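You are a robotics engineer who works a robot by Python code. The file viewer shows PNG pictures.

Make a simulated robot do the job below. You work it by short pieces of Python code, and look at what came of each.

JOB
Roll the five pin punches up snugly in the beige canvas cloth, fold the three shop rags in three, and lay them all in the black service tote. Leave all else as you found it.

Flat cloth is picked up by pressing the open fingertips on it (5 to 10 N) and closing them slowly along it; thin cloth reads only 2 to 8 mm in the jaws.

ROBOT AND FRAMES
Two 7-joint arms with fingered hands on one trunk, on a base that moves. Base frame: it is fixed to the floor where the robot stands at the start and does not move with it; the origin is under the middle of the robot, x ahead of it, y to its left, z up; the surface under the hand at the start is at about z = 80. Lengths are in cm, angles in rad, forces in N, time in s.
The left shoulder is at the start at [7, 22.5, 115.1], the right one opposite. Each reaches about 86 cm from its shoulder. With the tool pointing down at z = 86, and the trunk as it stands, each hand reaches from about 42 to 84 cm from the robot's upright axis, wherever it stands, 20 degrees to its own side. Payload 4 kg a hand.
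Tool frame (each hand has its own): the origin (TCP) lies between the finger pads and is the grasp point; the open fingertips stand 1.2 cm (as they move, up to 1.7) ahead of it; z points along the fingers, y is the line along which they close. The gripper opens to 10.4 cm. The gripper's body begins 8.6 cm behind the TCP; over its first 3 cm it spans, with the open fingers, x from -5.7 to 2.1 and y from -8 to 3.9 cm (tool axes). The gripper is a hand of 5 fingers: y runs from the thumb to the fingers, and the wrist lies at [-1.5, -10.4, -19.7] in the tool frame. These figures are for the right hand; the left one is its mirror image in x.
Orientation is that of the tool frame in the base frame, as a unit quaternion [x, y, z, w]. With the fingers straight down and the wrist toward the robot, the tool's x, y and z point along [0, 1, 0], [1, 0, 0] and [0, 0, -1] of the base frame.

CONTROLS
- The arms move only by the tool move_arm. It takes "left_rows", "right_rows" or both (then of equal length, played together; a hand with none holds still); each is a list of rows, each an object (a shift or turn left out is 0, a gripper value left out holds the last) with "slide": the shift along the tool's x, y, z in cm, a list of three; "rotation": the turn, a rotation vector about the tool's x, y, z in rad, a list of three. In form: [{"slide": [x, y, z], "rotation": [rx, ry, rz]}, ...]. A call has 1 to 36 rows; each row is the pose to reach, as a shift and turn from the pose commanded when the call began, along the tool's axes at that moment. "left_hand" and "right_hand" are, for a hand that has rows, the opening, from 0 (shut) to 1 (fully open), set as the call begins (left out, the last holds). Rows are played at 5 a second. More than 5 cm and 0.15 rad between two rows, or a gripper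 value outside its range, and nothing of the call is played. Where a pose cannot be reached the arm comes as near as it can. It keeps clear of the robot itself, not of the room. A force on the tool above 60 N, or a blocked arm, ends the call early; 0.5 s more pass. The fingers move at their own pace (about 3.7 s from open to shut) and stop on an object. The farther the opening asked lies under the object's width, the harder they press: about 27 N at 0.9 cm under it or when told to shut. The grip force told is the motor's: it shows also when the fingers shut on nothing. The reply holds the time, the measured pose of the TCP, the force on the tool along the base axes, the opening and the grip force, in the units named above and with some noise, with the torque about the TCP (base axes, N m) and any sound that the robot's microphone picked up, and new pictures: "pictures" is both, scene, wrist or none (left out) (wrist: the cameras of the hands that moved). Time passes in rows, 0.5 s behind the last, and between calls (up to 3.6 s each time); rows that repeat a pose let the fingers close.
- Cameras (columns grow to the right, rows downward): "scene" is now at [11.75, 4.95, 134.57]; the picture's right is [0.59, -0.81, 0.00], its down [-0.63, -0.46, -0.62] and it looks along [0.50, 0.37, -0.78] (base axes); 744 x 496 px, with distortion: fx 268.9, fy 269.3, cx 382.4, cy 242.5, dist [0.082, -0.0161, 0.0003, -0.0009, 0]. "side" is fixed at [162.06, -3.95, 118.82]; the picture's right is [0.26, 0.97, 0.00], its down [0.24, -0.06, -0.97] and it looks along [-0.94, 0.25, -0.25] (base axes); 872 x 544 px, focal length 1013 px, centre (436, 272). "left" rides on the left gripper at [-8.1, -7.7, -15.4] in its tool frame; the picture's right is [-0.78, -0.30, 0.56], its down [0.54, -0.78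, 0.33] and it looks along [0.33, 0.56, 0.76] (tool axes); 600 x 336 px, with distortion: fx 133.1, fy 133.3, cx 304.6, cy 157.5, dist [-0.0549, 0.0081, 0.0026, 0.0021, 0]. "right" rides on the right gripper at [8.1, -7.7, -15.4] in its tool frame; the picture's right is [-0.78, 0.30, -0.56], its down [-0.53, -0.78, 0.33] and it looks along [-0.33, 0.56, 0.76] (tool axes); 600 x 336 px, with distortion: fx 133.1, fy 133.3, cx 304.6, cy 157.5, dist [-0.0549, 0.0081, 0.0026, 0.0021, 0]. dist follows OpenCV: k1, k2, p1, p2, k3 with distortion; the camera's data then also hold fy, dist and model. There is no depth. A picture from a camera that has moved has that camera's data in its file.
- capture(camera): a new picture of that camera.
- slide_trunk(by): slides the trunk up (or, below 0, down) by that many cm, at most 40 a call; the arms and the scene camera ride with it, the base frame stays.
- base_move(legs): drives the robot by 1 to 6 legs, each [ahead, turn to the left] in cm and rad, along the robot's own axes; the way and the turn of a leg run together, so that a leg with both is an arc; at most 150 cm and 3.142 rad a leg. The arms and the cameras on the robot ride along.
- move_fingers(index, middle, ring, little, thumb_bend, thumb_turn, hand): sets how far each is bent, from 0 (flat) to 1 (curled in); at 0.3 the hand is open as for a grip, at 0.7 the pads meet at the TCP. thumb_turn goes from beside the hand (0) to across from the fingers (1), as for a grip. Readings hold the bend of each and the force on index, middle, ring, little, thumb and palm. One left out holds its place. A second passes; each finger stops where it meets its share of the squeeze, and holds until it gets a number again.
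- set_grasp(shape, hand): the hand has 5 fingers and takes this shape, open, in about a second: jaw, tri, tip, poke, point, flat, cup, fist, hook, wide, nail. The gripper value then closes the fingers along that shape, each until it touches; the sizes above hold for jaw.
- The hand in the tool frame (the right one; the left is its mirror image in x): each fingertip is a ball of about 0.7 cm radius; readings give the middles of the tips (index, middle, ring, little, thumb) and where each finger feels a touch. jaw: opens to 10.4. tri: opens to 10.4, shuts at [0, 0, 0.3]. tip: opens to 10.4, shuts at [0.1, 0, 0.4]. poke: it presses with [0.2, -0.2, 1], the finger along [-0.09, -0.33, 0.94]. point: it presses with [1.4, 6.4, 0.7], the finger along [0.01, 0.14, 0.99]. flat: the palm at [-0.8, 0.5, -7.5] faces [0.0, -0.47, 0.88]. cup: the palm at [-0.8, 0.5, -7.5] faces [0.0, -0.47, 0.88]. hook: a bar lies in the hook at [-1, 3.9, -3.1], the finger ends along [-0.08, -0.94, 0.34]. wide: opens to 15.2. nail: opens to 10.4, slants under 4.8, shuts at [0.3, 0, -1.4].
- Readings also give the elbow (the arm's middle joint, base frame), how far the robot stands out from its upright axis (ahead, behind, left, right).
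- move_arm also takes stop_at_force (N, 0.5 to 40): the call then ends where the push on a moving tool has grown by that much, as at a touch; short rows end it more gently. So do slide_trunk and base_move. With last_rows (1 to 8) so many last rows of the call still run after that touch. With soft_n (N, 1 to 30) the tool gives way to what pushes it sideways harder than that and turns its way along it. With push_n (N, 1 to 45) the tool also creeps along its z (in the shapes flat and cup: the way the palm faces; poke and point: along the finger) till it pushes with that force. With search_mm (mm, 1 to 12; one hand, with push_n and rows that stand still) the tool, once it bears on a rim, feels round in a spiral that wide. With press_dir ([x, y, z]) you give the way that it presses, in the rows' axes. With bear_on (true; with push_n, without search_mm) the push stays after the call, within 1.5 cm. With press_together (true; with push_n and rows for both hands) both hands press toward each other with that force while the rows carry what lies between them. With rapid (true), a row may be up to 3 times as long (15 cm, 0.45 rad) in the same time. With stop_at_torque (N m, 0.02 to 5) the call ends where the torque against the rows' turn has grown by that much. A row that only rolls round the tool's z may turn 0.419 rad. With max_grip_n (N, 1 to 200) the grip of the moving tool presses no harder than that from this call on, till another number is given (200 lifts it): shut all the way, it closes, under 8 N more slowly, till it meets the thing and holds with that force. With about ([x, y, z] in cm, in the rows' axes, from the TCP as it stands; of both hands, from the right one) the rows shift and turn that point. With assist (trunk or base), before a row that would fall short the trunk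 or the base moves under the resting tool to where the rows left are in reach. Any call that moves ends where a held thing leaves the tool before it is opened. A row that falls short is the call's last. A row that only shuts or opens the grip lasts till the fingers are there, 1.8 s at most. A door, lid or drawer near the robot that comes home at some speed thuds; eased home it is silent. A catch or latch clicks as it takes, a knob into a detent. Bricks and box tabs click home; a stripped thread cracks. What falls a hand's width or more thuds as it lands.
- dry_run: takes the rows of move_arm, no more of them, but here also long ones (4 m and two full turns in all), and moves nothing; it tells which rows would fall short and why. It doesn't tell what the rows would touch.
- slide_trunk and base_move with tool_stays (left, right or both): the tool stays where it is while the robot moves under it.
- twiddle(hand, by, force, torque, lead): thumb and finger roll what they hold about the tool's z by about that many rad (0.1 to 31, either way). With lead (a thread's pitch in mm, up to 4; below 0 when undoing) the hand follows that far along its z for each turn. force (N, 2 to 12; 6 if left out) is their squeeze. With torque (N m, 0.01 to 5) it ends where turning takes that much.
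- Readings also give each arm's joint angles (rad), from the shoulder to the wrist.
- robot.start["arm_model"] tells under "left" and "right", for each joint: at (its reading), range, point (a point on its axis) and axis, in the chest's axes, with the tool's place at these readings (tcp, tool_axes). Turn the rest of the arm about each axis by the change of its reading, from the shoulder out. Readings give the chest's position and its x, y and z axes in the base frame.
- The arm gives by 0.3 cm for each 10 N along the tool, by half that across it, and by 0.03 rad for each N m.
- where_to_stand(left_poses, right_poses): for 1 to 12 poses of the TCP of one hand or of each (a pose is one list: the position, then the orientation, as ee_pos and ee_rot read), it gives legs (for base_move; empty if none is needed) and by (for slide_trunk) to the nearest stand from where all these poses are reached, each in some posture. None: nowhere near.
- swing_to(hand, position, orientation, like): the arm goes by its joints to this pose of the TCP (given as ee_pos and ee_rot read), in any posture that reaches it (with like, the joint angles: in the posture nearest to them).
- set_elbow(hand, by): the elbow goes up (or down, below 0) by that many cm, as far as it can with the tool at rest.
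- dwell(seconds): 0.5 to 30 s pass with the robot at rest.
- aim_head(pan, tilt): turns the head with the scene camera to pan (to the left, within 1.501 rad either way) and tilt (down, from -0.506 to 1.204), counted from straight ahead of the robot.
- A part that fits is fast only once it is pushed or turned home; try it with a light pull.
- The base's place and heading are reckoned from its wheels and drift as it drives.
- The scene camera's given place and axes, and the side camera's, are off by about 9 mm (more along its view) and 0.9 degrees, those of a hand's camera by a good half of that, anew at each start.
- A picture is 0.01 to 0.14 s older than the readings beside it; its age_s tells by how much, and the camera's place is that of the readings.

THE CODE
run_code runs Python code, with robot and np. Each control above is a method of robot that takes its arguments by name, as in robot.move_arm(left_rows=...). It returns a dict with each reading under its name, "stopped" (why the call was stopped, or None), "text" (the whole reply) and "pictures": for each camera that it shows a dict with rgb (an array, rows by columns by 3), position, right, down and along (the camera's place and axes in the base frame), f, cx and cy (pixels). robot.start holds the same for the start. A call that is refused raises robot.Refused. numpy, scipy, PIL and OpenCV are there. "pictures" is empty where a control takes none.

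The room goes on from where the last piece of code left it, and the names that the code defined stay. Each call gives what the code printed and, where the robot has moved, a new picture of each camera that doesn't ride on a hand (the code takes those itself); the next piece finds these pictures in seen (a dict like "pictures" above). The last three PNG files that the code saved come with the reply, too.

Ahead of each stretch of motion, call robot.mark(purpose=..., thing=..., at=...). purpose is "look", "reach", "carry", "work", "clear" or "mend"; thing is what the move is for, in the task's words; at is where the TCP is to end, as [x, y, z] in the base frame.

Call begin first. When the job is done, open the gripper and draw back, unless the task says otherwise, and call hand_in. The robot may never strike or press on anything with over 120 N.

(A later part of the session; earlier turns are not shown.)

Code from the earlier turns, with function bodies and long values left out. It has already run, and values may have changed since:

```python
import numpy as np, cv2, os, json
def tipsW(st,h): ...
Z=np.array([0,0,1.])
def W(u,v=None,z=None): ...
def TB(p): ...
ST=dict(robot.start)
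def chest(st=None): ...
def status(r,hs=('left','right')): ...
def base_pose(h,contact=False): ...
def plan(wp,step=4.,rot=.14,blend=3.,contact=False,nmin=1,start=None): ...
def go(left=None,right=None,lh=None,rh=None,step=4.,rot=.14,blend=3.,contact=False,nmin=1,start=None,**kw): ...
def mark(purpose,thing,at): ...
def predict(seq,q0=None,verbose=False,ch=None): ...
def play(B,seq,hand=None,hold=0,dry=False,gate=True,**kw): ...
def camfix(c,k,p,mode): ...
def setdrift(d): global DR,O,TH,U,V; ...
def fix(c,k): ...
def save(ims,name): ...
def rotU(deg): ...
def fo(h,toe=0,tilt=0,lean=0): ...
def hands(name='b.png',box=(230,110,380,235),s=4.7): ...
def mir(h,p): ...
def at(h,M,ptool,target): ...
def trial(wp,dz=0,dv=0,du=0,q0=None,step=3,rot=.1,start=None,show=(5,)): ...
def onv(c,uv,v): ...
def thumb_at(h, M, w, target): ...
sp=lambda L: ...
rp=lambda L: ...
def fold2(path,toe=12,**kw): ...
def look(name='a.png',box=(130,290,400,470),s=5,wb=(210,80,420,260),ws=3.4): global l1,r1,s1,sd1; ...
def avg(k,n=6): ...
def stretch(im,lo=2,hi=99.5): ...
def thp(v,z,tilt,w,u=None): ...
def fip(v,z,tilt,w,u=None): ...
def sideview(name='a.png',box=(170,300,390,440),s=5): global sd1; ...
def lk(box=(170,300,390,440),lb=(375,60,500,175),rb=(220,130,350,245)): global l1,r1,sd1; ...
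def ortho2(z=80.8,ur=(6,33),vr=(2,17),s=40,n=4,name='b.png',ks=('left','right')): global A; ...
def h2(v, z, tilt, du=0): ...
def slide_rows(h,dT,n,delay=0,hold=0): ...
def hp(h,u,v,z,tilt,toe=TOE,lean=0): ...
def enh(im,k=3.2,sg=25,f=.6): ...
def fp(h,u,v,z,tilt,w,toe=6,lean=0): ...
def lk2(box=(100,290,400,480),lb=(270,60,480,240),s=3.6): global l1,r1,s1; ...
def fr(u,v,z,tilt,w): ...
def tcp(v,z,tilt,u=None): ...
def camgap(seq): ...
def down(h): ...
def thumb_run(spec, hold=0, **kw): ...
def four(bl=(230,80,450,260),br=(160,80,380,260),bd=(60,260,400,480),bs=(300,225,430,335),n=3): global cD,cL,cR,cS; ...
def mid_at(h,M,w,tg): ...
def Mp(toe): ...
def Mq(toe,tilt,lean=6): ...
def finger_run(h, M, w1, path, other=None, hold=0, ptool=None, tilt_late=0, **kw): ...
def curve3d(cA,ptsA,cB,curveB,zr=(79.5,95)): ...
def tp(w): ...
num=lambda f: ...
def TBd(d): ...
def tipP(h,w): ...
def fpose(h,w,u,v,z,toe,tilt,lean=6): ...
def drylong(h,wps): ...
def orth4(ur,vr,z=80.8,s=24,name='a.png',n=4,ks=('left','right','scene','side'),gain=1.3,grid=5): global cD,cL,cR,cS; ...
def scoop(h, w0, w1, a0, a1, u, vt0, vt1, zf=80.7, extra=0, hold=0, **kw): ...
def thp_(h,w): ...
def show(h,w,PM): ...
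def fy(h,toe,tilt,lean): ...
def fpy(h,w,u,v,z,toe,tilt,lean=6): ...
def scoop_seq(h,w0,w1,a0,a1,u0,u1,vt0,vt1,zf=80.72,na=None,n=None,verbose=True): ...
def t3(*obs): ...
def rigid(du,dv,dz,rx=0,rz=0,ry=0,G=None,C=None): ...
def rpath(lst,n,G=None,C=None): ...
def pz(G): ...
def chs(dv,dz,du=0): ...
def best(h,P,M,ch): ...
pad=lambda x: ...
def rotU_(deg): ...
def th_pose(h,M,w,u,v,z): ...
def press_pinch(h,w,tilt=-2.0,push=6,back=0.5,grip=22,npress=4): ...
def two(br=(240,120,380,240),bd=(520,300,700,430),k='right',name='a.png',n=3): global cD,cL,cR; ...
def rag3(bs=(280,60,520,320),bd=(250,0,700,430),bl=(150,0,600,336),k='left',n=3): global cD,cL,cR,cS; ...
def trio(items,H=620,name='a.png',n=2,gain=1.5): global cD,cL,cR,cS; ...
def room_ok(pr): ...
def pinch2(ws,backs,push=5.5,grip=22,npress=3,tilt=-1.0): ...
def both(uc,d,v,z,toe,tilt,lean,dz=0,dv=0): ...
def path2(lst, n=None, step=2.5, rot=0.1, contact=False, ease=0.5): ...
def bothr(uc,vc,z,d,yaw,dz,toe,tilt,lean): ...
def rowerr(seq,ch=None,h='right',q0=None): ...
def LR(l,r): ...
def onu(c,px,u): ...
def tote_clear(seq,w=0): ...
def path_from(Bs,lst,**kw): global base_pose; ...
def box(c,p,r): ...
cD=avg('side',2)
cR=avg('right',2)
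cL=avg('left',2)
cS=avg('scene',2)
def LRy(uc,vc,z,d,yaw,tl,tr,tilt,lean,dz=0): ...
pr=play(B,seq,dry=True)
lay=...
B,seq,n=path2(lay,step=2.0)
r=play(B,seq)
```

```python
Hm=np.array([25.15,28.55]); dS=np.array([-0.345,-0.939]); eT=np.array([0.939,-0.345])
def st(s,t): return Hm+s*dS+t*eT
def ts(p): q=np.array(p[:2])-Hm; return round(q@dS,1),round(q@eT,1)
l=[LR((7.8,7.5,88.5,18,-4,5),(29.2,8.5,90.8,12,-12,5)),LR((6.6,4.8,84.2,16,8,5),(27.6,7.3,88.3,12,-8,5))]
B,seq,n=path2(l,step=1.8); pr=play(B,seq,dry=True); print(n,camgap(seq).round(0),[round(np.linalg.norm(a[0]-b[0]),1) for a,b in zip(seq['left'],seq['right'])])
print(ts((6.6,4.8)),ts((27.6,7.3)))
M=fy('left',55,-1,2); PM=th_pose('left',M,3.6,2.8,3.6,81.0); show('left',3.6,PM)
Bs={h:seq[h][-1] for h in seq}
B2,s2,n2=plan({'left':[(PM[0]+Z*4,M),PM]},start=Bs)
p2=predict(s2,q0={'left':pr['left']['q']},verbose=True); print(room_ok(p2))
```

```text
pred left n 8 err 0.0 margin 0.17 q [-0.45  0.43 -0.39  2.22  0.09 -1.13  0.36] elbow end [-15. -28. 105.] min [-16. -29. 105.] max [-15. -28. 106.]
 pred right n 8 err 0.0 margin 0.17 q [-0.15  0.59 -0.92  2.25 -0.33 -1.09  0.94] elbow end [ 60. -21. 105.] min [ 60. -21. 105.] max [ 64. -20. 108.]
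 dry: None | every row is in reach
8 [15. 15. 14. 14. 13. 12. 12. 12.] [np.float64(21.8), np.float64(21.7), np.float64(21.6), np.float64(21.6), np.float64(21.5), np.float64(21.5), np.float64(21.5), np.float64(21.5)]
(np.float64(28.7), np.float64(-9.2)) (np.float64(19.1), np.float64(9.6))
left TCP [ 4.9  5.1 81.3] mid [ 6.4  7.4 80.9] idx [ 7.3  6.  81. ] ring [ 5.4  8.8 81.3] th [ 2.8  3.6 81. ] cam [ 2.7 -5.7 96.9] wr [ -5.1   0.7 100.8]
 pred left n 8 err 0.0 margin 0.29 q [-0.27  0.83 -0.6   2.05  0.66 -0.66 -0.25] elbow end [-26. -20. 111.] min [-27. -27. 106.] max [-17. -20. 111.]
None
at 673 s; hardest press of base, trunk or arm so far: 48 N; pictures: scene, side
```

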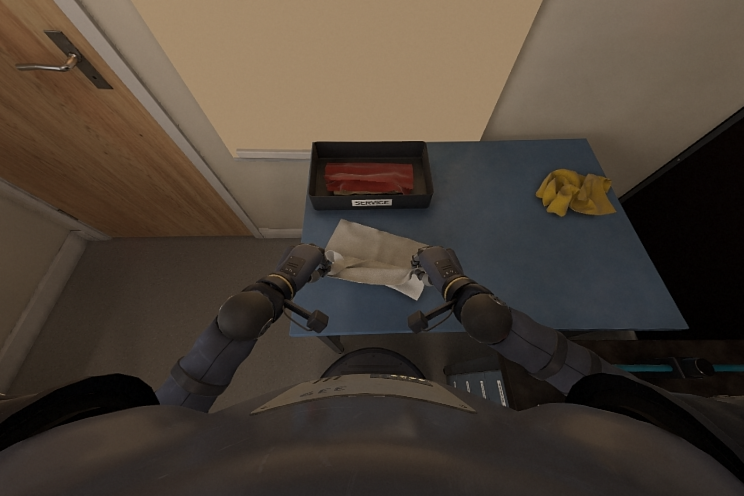

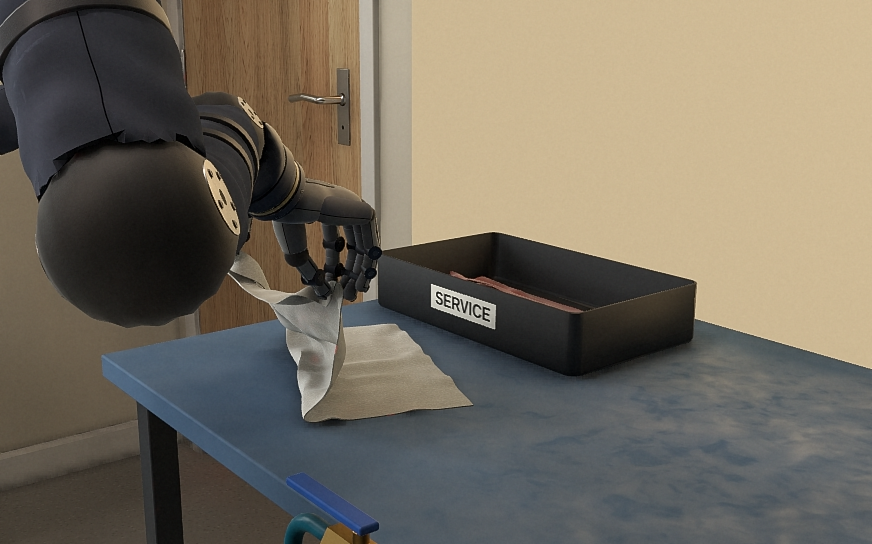

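```python
mark('mend','white shop rag',W(6.6,4.8,84.2))
r=play(B,seq)
orth4((-4,42),(-4,36),z=80.5,s=19,name='a.png',n=3,gain=1.2)
trio([('side',(120,250,480,440)),('right',(120,90,360,280))],H=600,name='b.png',n=3,gain=1.1)
```

```text
left T [ 6.58  4.72 84.24] w 0.0 gf 18.4 F [-1.8, 0.4, 1.8] ff [0.1, 0.1, 0.1, 0.0, 0.1, 0.0] el [-15. -28. 105.] q [-0.46  0.42 -0.39  2.23  0.08 -1.13  0.35]
right T [27.54  7.33 88.3 ] w 0.17 gf 18.7 F [0.5, 0.4, 1.0] ff [0.0, 0.1, 0.1, 0.0, 0.0, 0.1] el [ 60. -21. 105.] q [-0.14  0.59 -0.93  2.24 -0.34 -1.09  0.95]
  | left joints allow a turn about the tool's z of: [4.887, -0.873] / right joints allow a turn about the tool's z of: [1.222, -5.411] / hardest press of base, trunk or arm so far: 48 N / stops so far: 1
(600, 1893, 3)
at 675 s; hardest press of base, trunk or arm so far: 48 N; pictures: scene, side, a.png, b.png
```

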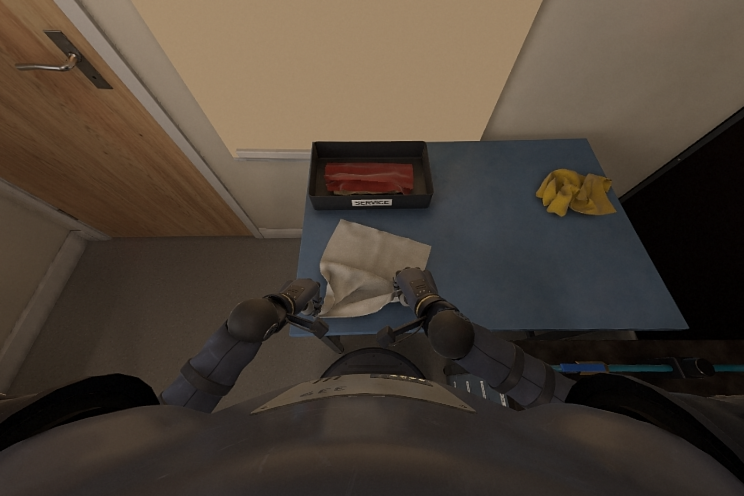

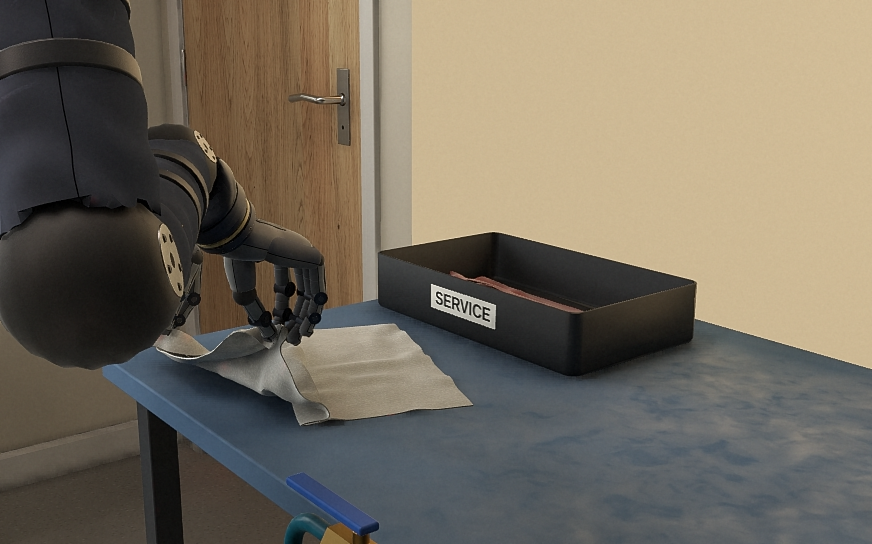

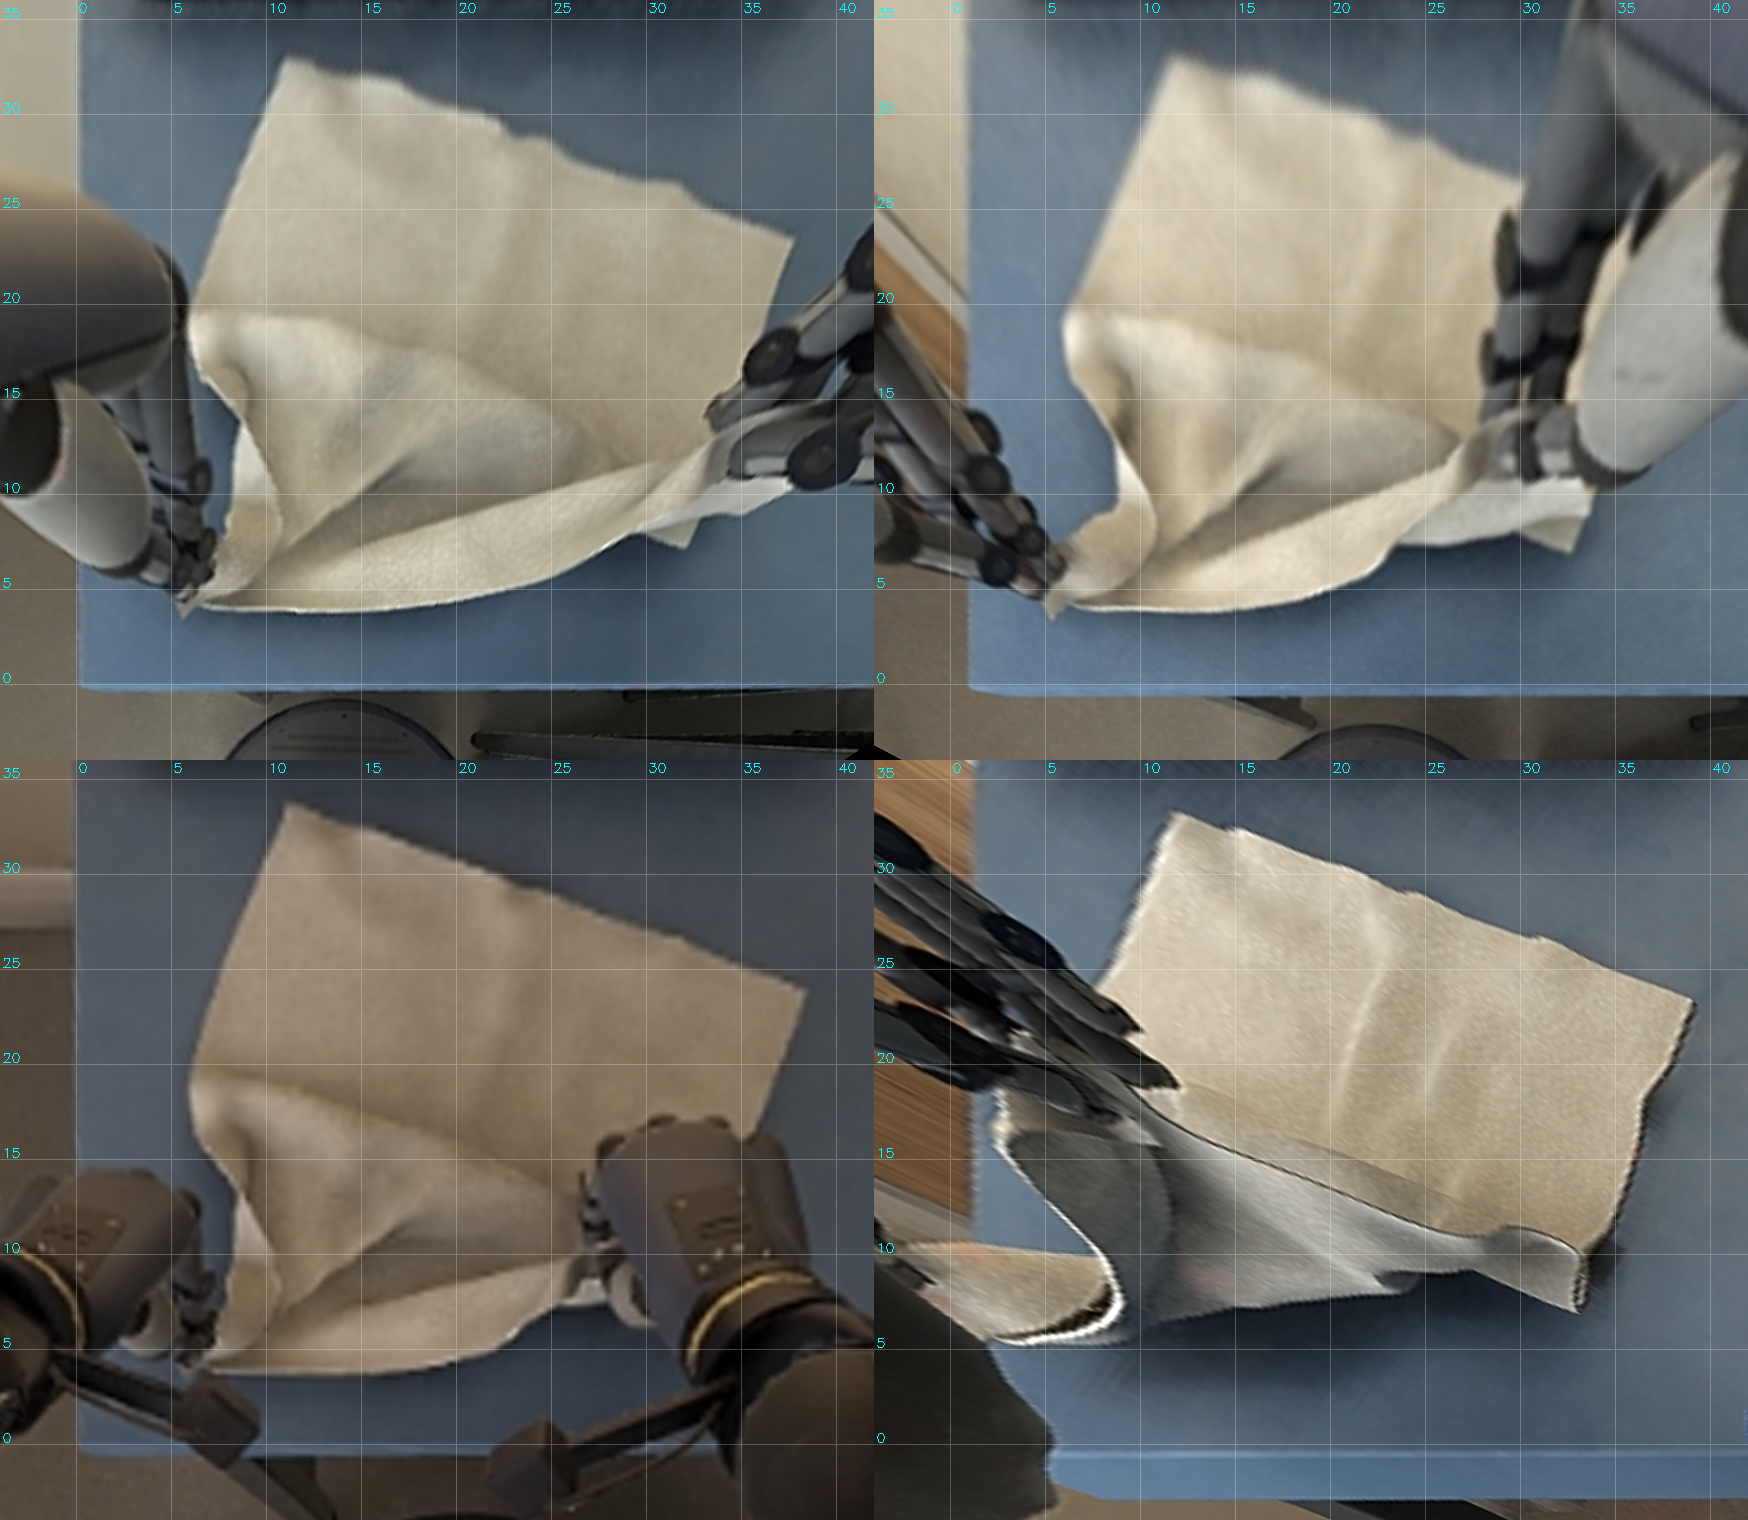

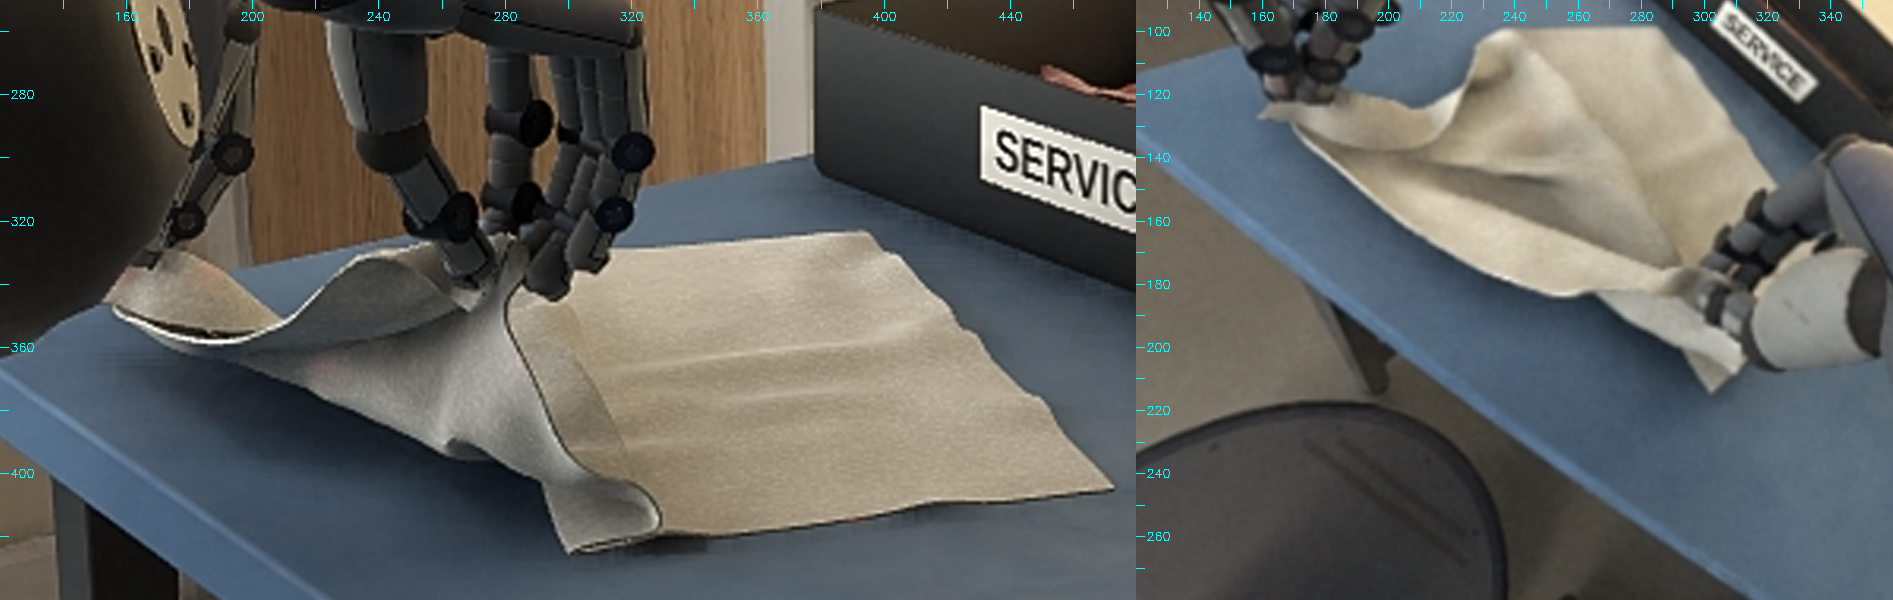

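```python
mark('mend','white shop rag',W(4,5,88))
P0,M0=base_pose('left',False)
B,seq,n=plan({'left':[(W(6.0,4.8,85.2),fy('left',20,6,4)),(W(4.2,5.2,88.5),fy('left',40,0,2))]},step=1.2,rot=0.09,blend=1)
seq['left']=[(P0,M0)]*3+seq['left']
r=play(B,seq,{'left':3.8/10.4})
orth4((-4,42),(-4,36),z=80.5,s=19,name='a.png',n=3,gain=1.2)
trio([('side',(100,250,460,440)),('right',(120,70,360,260))],H=600,name='b.png',n=3,gain=1.1)
```

```text
left T [ 4.22  5.25 88.54] w 3.71 gf 0.0 F [-1.5, -0.7, 0.5] ff [0.0, 0.1, 0.0, 0.0, 0.0, 0.0] el [-25. -24. 110.] q [-0.43  0.78 -0.38  2.32  0.44 -0.92  0.09]
  | left joints allow a turn about the tool's z of: [4.712, -1.222] / hardest press of base, trunk or arm so far: 48 N / stops so far: 1
(600, 1893, 3)
at 679 s; hardest press of base, trunk or arm so far: 48 N; pictures: scene, side, a.png, b.png
```

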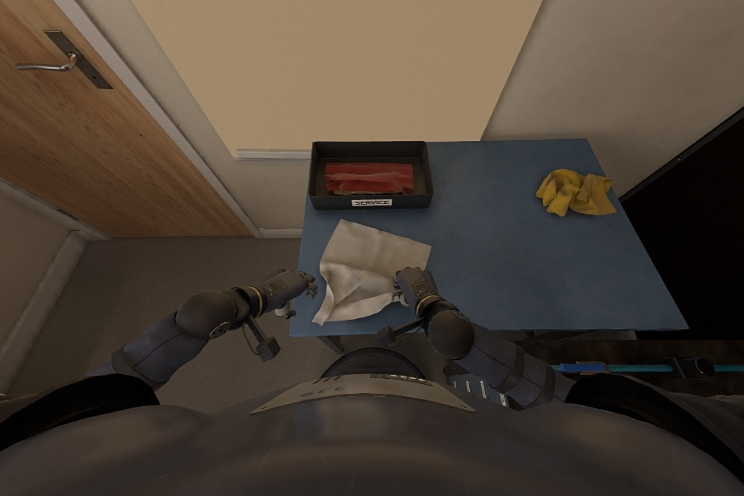

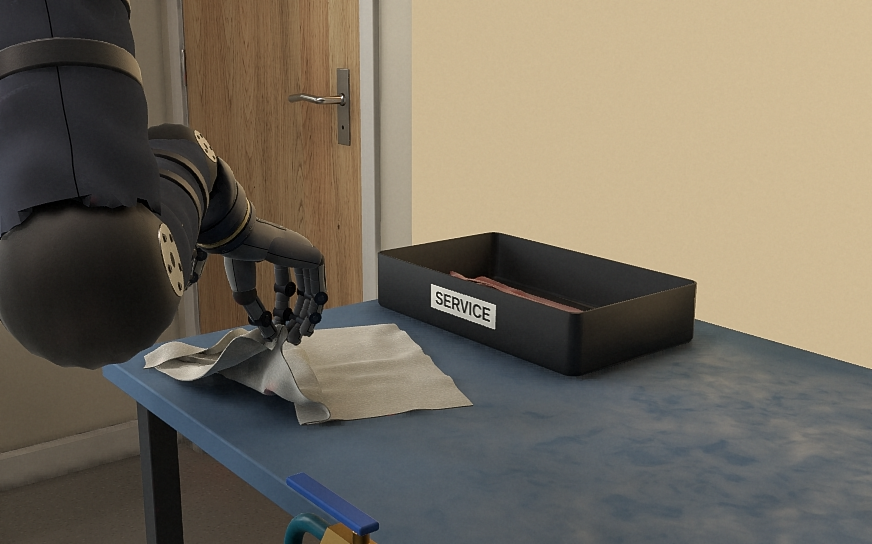

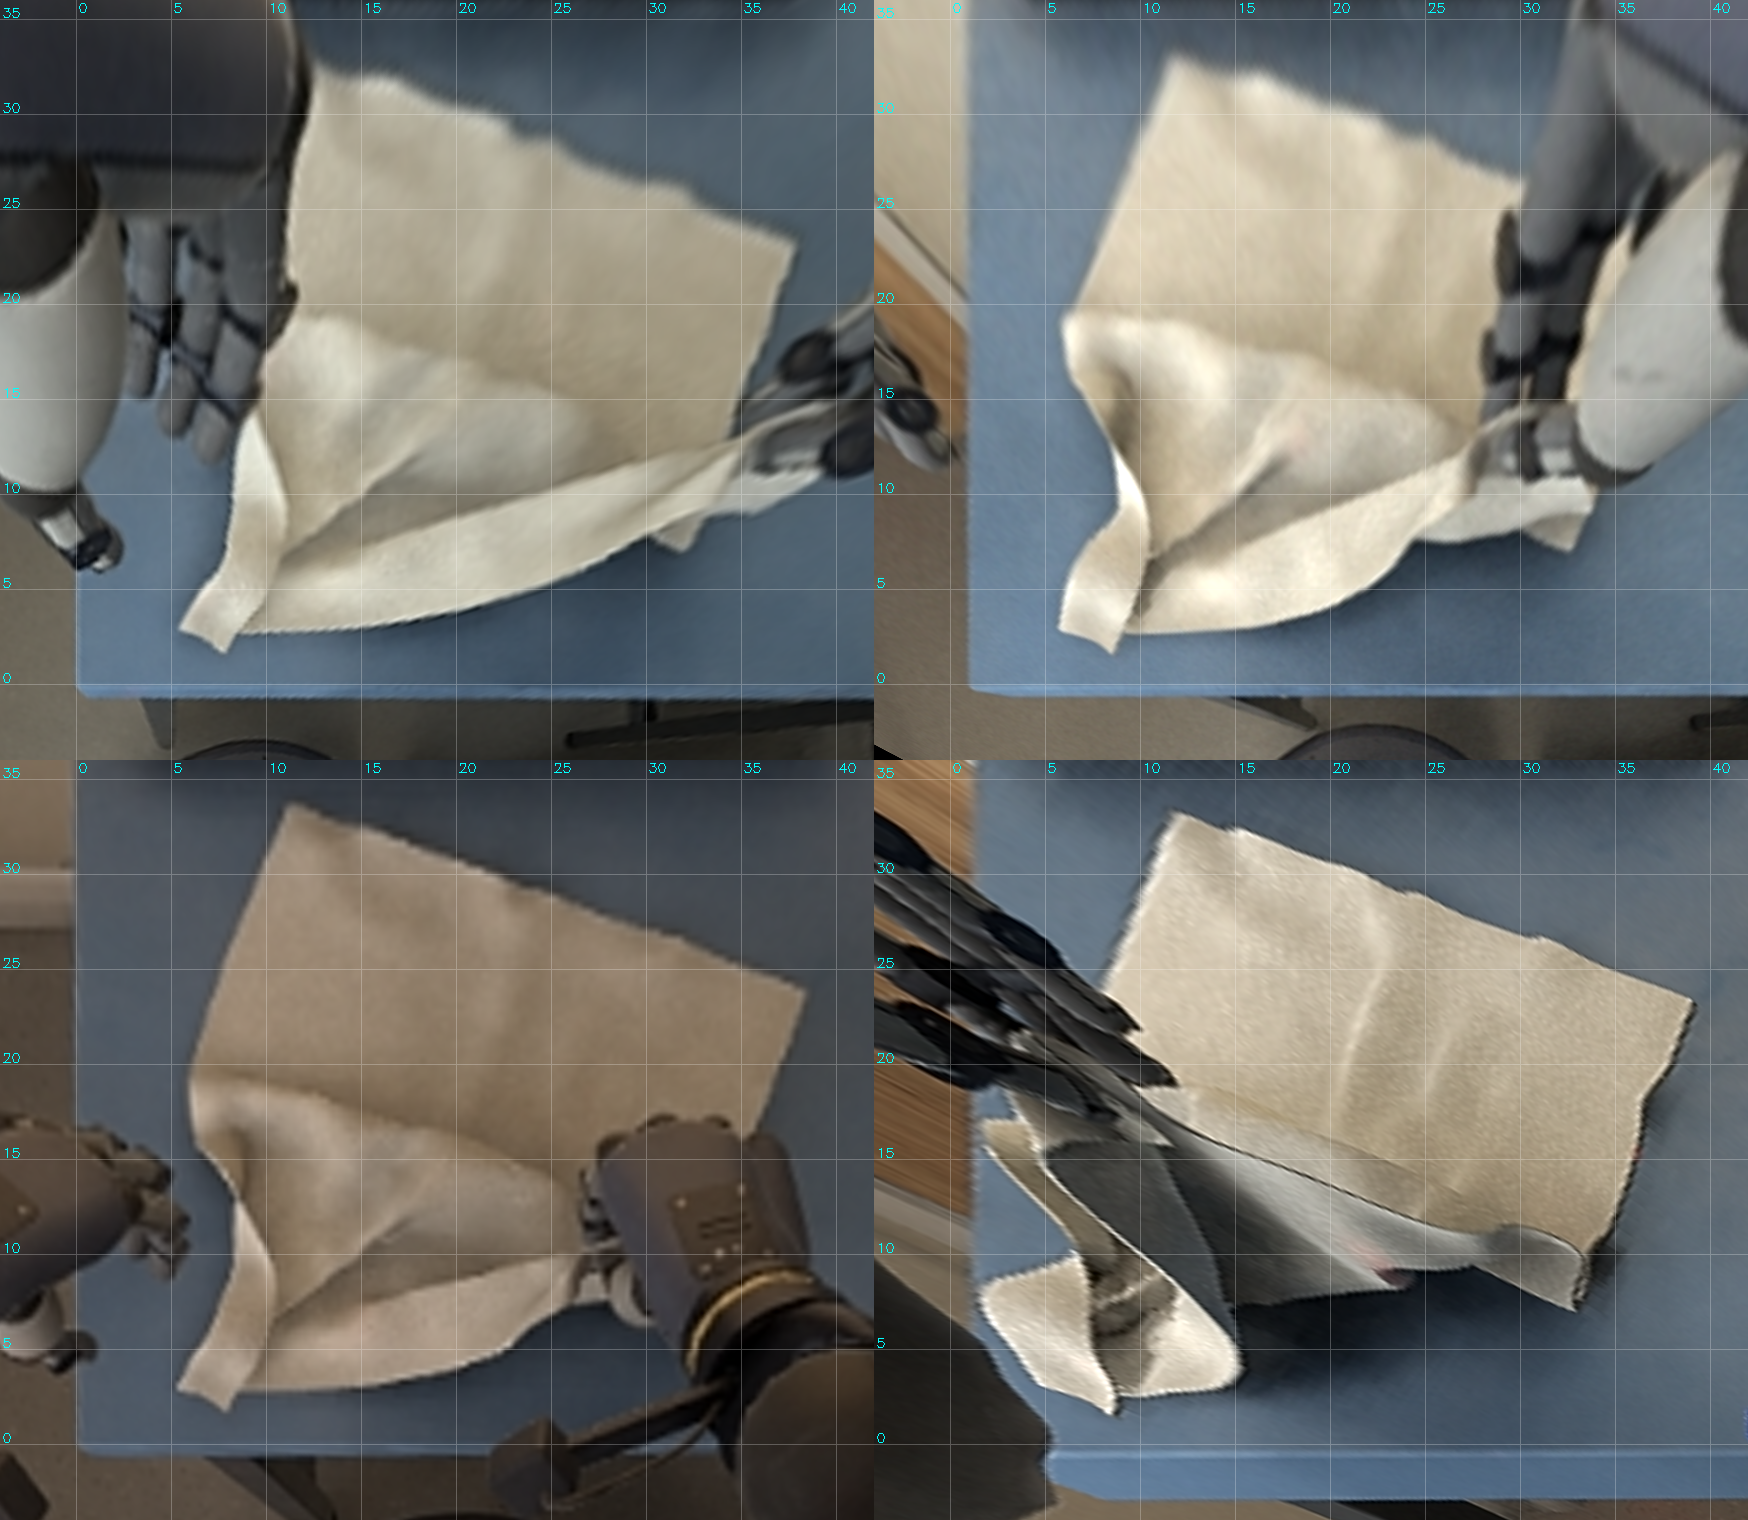

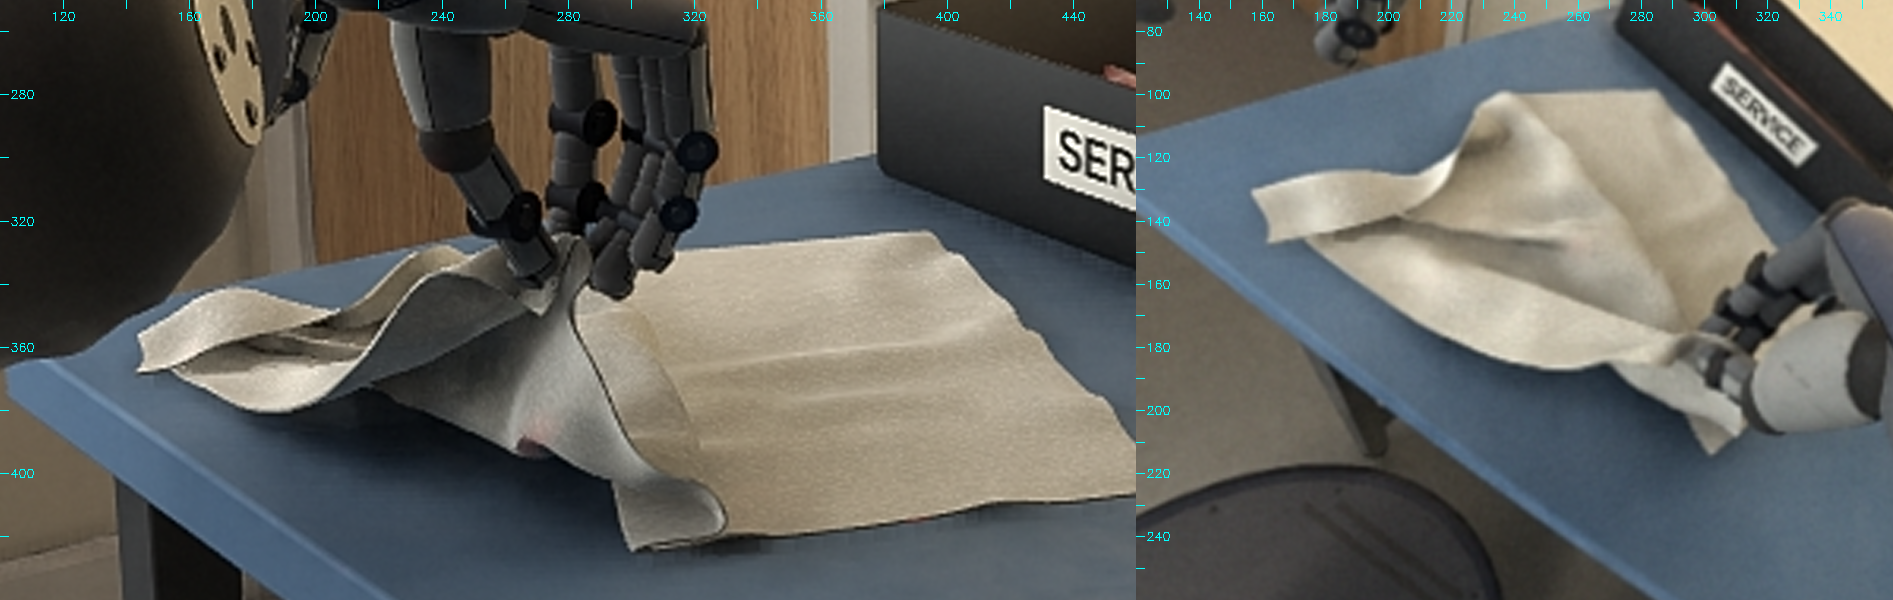

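```python
print('tip',t3((cR,(162,147)),(cD,(143,368)),(cS,(322.5,326))), 'outer',t3((cR,(157,131)),(cD,(143,355))))
trio([('left',(230,130,380,260)),('scene',(295,270,365,340))],H=800,name='a.png',n=4,gain=1.1)
for s_,z_,toe,tilt in ((25,87.5,8,-12),(25,87.5,0,-20),(24,89,0,-20),(25,88,15,-20),(21,94,5,-22)):
    pr_=st(s_,11); pl_=st(s_,-10.5)
    L_=LR((*pl_,z_,32,tilt,5),(*pr_,z_,toe,tilt,5))
    B,seq,n=path2([L_]); print(s_,z_,toe,tilt,pr_.round(1),pl_.round(1),camgap(seq)[-1].round(1)); play(B,seq,dry=True)
```

```text
tip [ 8.2  1.6 80.3] outer [ 6.3  2.6 81.2]
(800, 1723, 3)
25 87.5 8 -12 [26.9  1.3] [6.7 8.7] 16.4
 pred left n 4 err 0.0 margin 0.21 q [-0.48  0.64 -0.35  2.21  0.35 -0.64  0.11] elbow end [-22. -27. 108.] min [-24. -27. 108.] max [-22. -25. 110.]
 pred right n 4 err 0.0 margin 0.25 q [-0.38  0.57 -0.98  2.25 -0.72 -1.04  1.12] elbow end [ 59. -28. 106.] min [ 59. -28. 105.] max [ 60. -23. 106.]
 dry: None | every row is in reach
25 87.5 0 -20 [26.9  1.3] [6.7 8.7] 15.6
 pred left n 5 err 0.0 margin 0.21 q [-0.56  0.65 -0.33  2.17  0.36 -0.4   0.06] elbow end [-22. -28. 110.] min [-25. -28. 110.] max [-22. -25. 111.]
 pred right n 5 err 0.0 margin 0.27 q [-0.48  0.49 -0.96  2.17 -1.07 -1.01  1.34] elbow end [ 56. -31. 106.] min [ 56. -31. 105.] max [ 59. -23. 106.]
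 dry: None | every row is in reach
24 89 0 -20 [27.2  2.2] [7.  9.6] 15.6
 pred left n 5 err 0.0 margin 0.20 q [-0.53  0.65 -0.32  2.2   0.36 -0.46  0.07] elbow end [-22. -28. 109.] min [-25. -28. 109.] max [-22. -25. 110.]
 pred right n 5 err 0.0 margin 0.26 q [-0.46  0.5  -0.96  2.22 -1.02 -1.04  1.29] elbow end [ 57. -31. 106.] min [ 57. -31. 105.] max [ 59. -23. 106.]
 dry: None | every row is in reach
25 88 15 -20 [26.9  1.3] [6.7 8.7] 19.4
 pred left n 5 err 0.0 margin 0.21 q [-0.56  0.65 -0.32  2.18  0.36 -0.41  0.07] elbow end [-22. -28. 110.] min [-25. -28. 110.] max [-22. -25. 111.]
 pred right n 5 err 0.0 margin 0.26 q [-0.43  0.64 -0.95  2.23 -0.88 -0.82  1.21] elbow end [ 61. -29. 108.] min [ 60. -29. 105.] max [ 61. -22. 108.]
 dry: None | every row is in reach
21 94 5 -22 [28.2  5. ] [ 8.  12.5] 17.1
 pred left n 5 err 0.0 margin 0.19 q [-0.44  0.65 -0.3   2.3   0.39 -0.6   0.11] elbow end [-22. -25. 108.] min [-25. -25. 108.] max [-22. -24. 110.]
 pred right n 5 err 0.0 margin 0.13 q [-0.38  0.59 -0.94  2.38 -0.83 -1.06  1.13] elbow end [ 59. -28. 106.] min [ 59. -28. 105.] max [ 60. -22. 106.]
 dry: None | every row is in reach
at 679 s; hardest press of base, trunk or arm so far: 48 N; pictures: scene, side, a.png
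```

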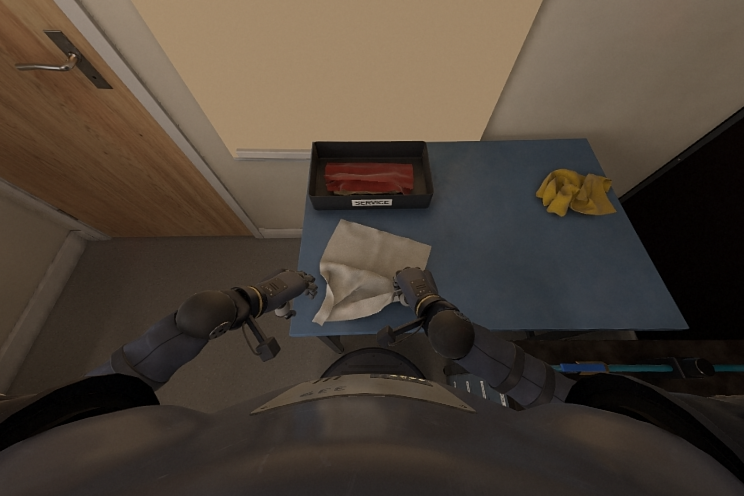

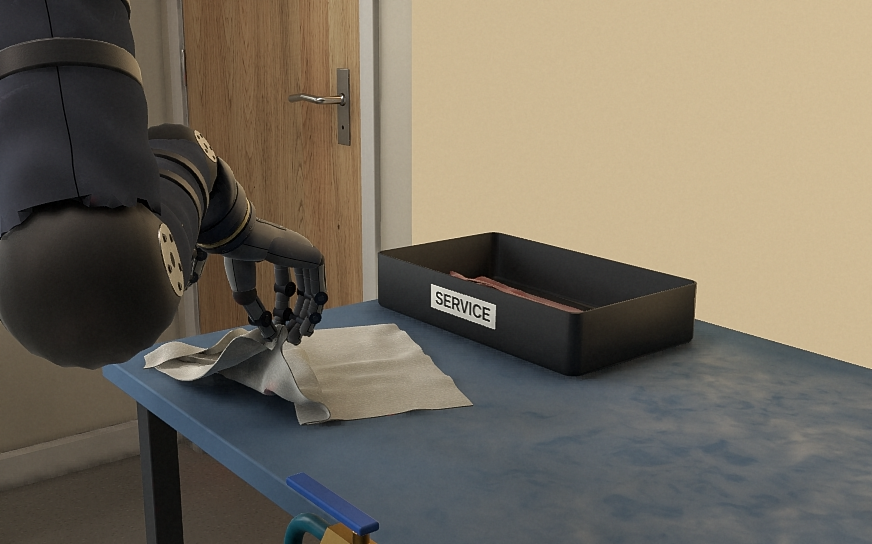

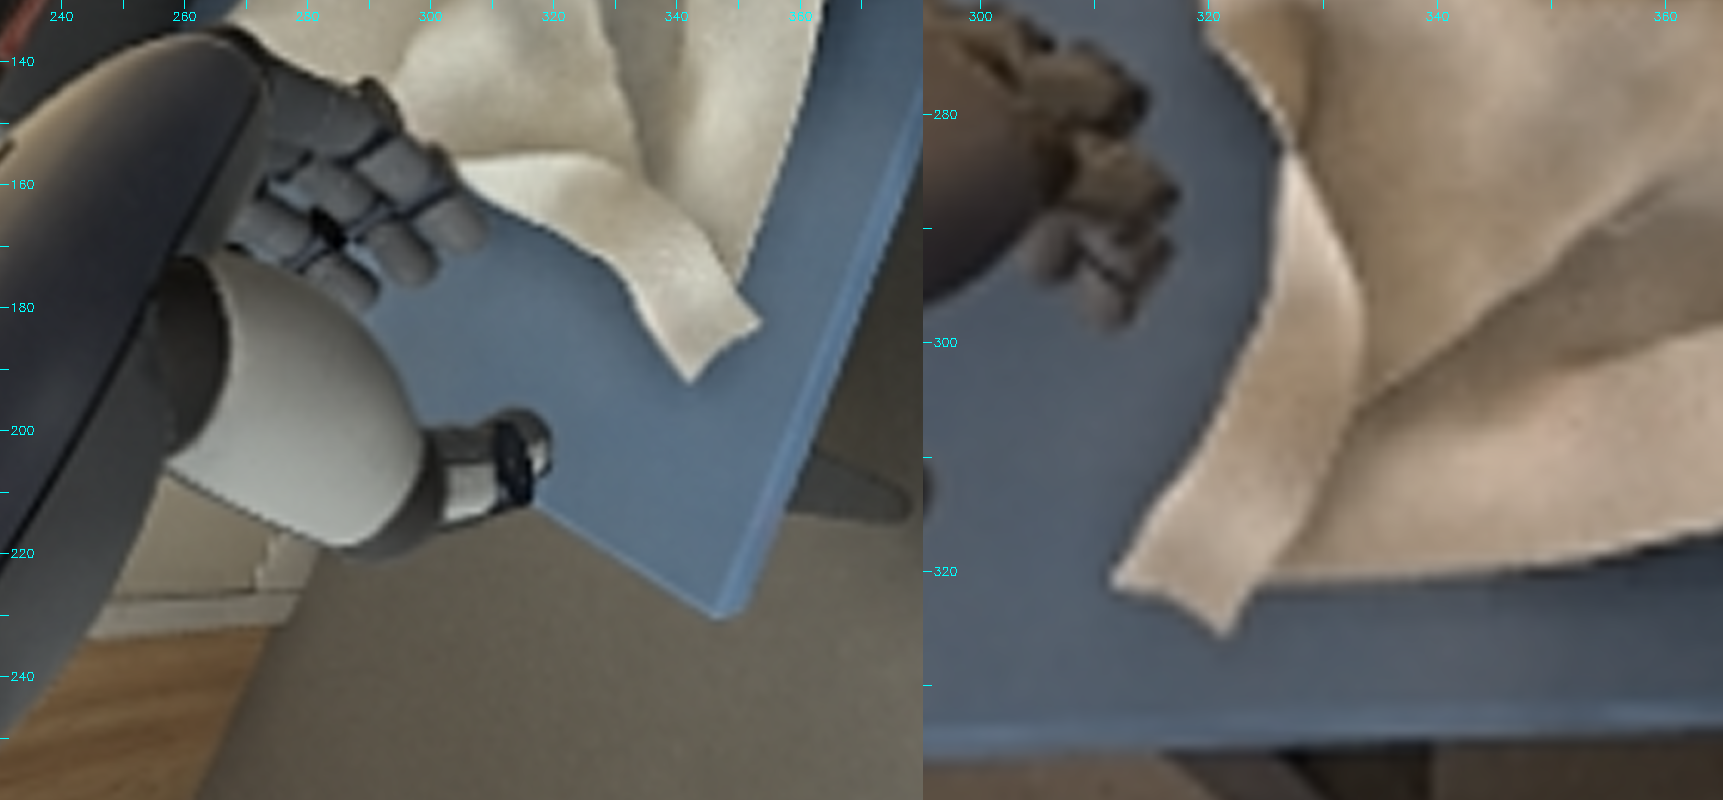

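```python
M=fy('left',38,-2,1); w=3.71
PM=th_pose('left',M,w,6.85,2.9,81.6); show('left',w,PM)
mark('mend','white shop rag',PM[0])
r=go(left=[(PM[0]+Z*2.8,M),PM],step=1.6,rot=0.1,blend=1.5)
r=robot.move_arm(left_rows=[{'slide':[0,0,0.25],'rotation':[0,0,0]}]+[{'slide':[0,0,0.45],'rotation':[0,0,0]}]*3,push_n=8); status(r,('left',))
print([TB(p).round(2) for p in tipsW(ST,'left')])
cD=avg('side',2); cR=avg('right',2); cL=avg('left',2)
P=W(8.3,4.8,81)
trio([('side',box(cD,P,55)),('right',box(cR,P,38)),('left',box(cL,P,42))],H=620)
```

```text
left TCP [ 8.5  5.  82. ] mid [ 9.2  7.7 81.7] idx [10.5  6.6 81.7] ring [ 7.9  8.7 82. ] th [ 6.8  2.9 81.6] cam [ 9.6 -6.3 97.2] wr [  0.2  -2.6 101.3]
left T [ 8.47  5.04 81.99] w 3.71 gf 0.0 F [-1.2, -0.4, 1.2] ff [0.0, 0.0, 0.0, 0.0, 0.0, 0.1] el [-19. -26. 107.] q [-0.43  0.57 -0.5   2.12  0.21 -0.78  0.06]
  | left joints allow a turn about the tool's z of: [4.712, -0.698] / hardest press of base, trunk or arm so far: 48 N / stops so far: 1
left T [ 8.47  5.06 81.36] w 3.74 gf 0.2 F [-1.6, -0.2, 9.6] ff [0.0, 0.0, 0.0, 0.1, 0.0, 0.1] el [-19. -26. 106.] q [-0.43  0.56 -0.5   2.1   0.21 -0.76  0.06]
  | left joints allow a turn about the tool's z of: [4.712, -0.698] / hardest press of base, trunk or arm so far: 48 N / stops so far: 1
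[array([10.59,  6.7 , 81.1 ]), array([ 9.25,  7.79, 81.05]), array([ 7.89,  8.74, 81.43]), array([ 6.9 ,  9.95, 82.65]), array([ 6.83,  2.9 , 81.01])]
(619, 1859, 3)
at 682 s; hardest press of base, trunk or arm so far: 48 N; pictures: scene, side, a.png
```

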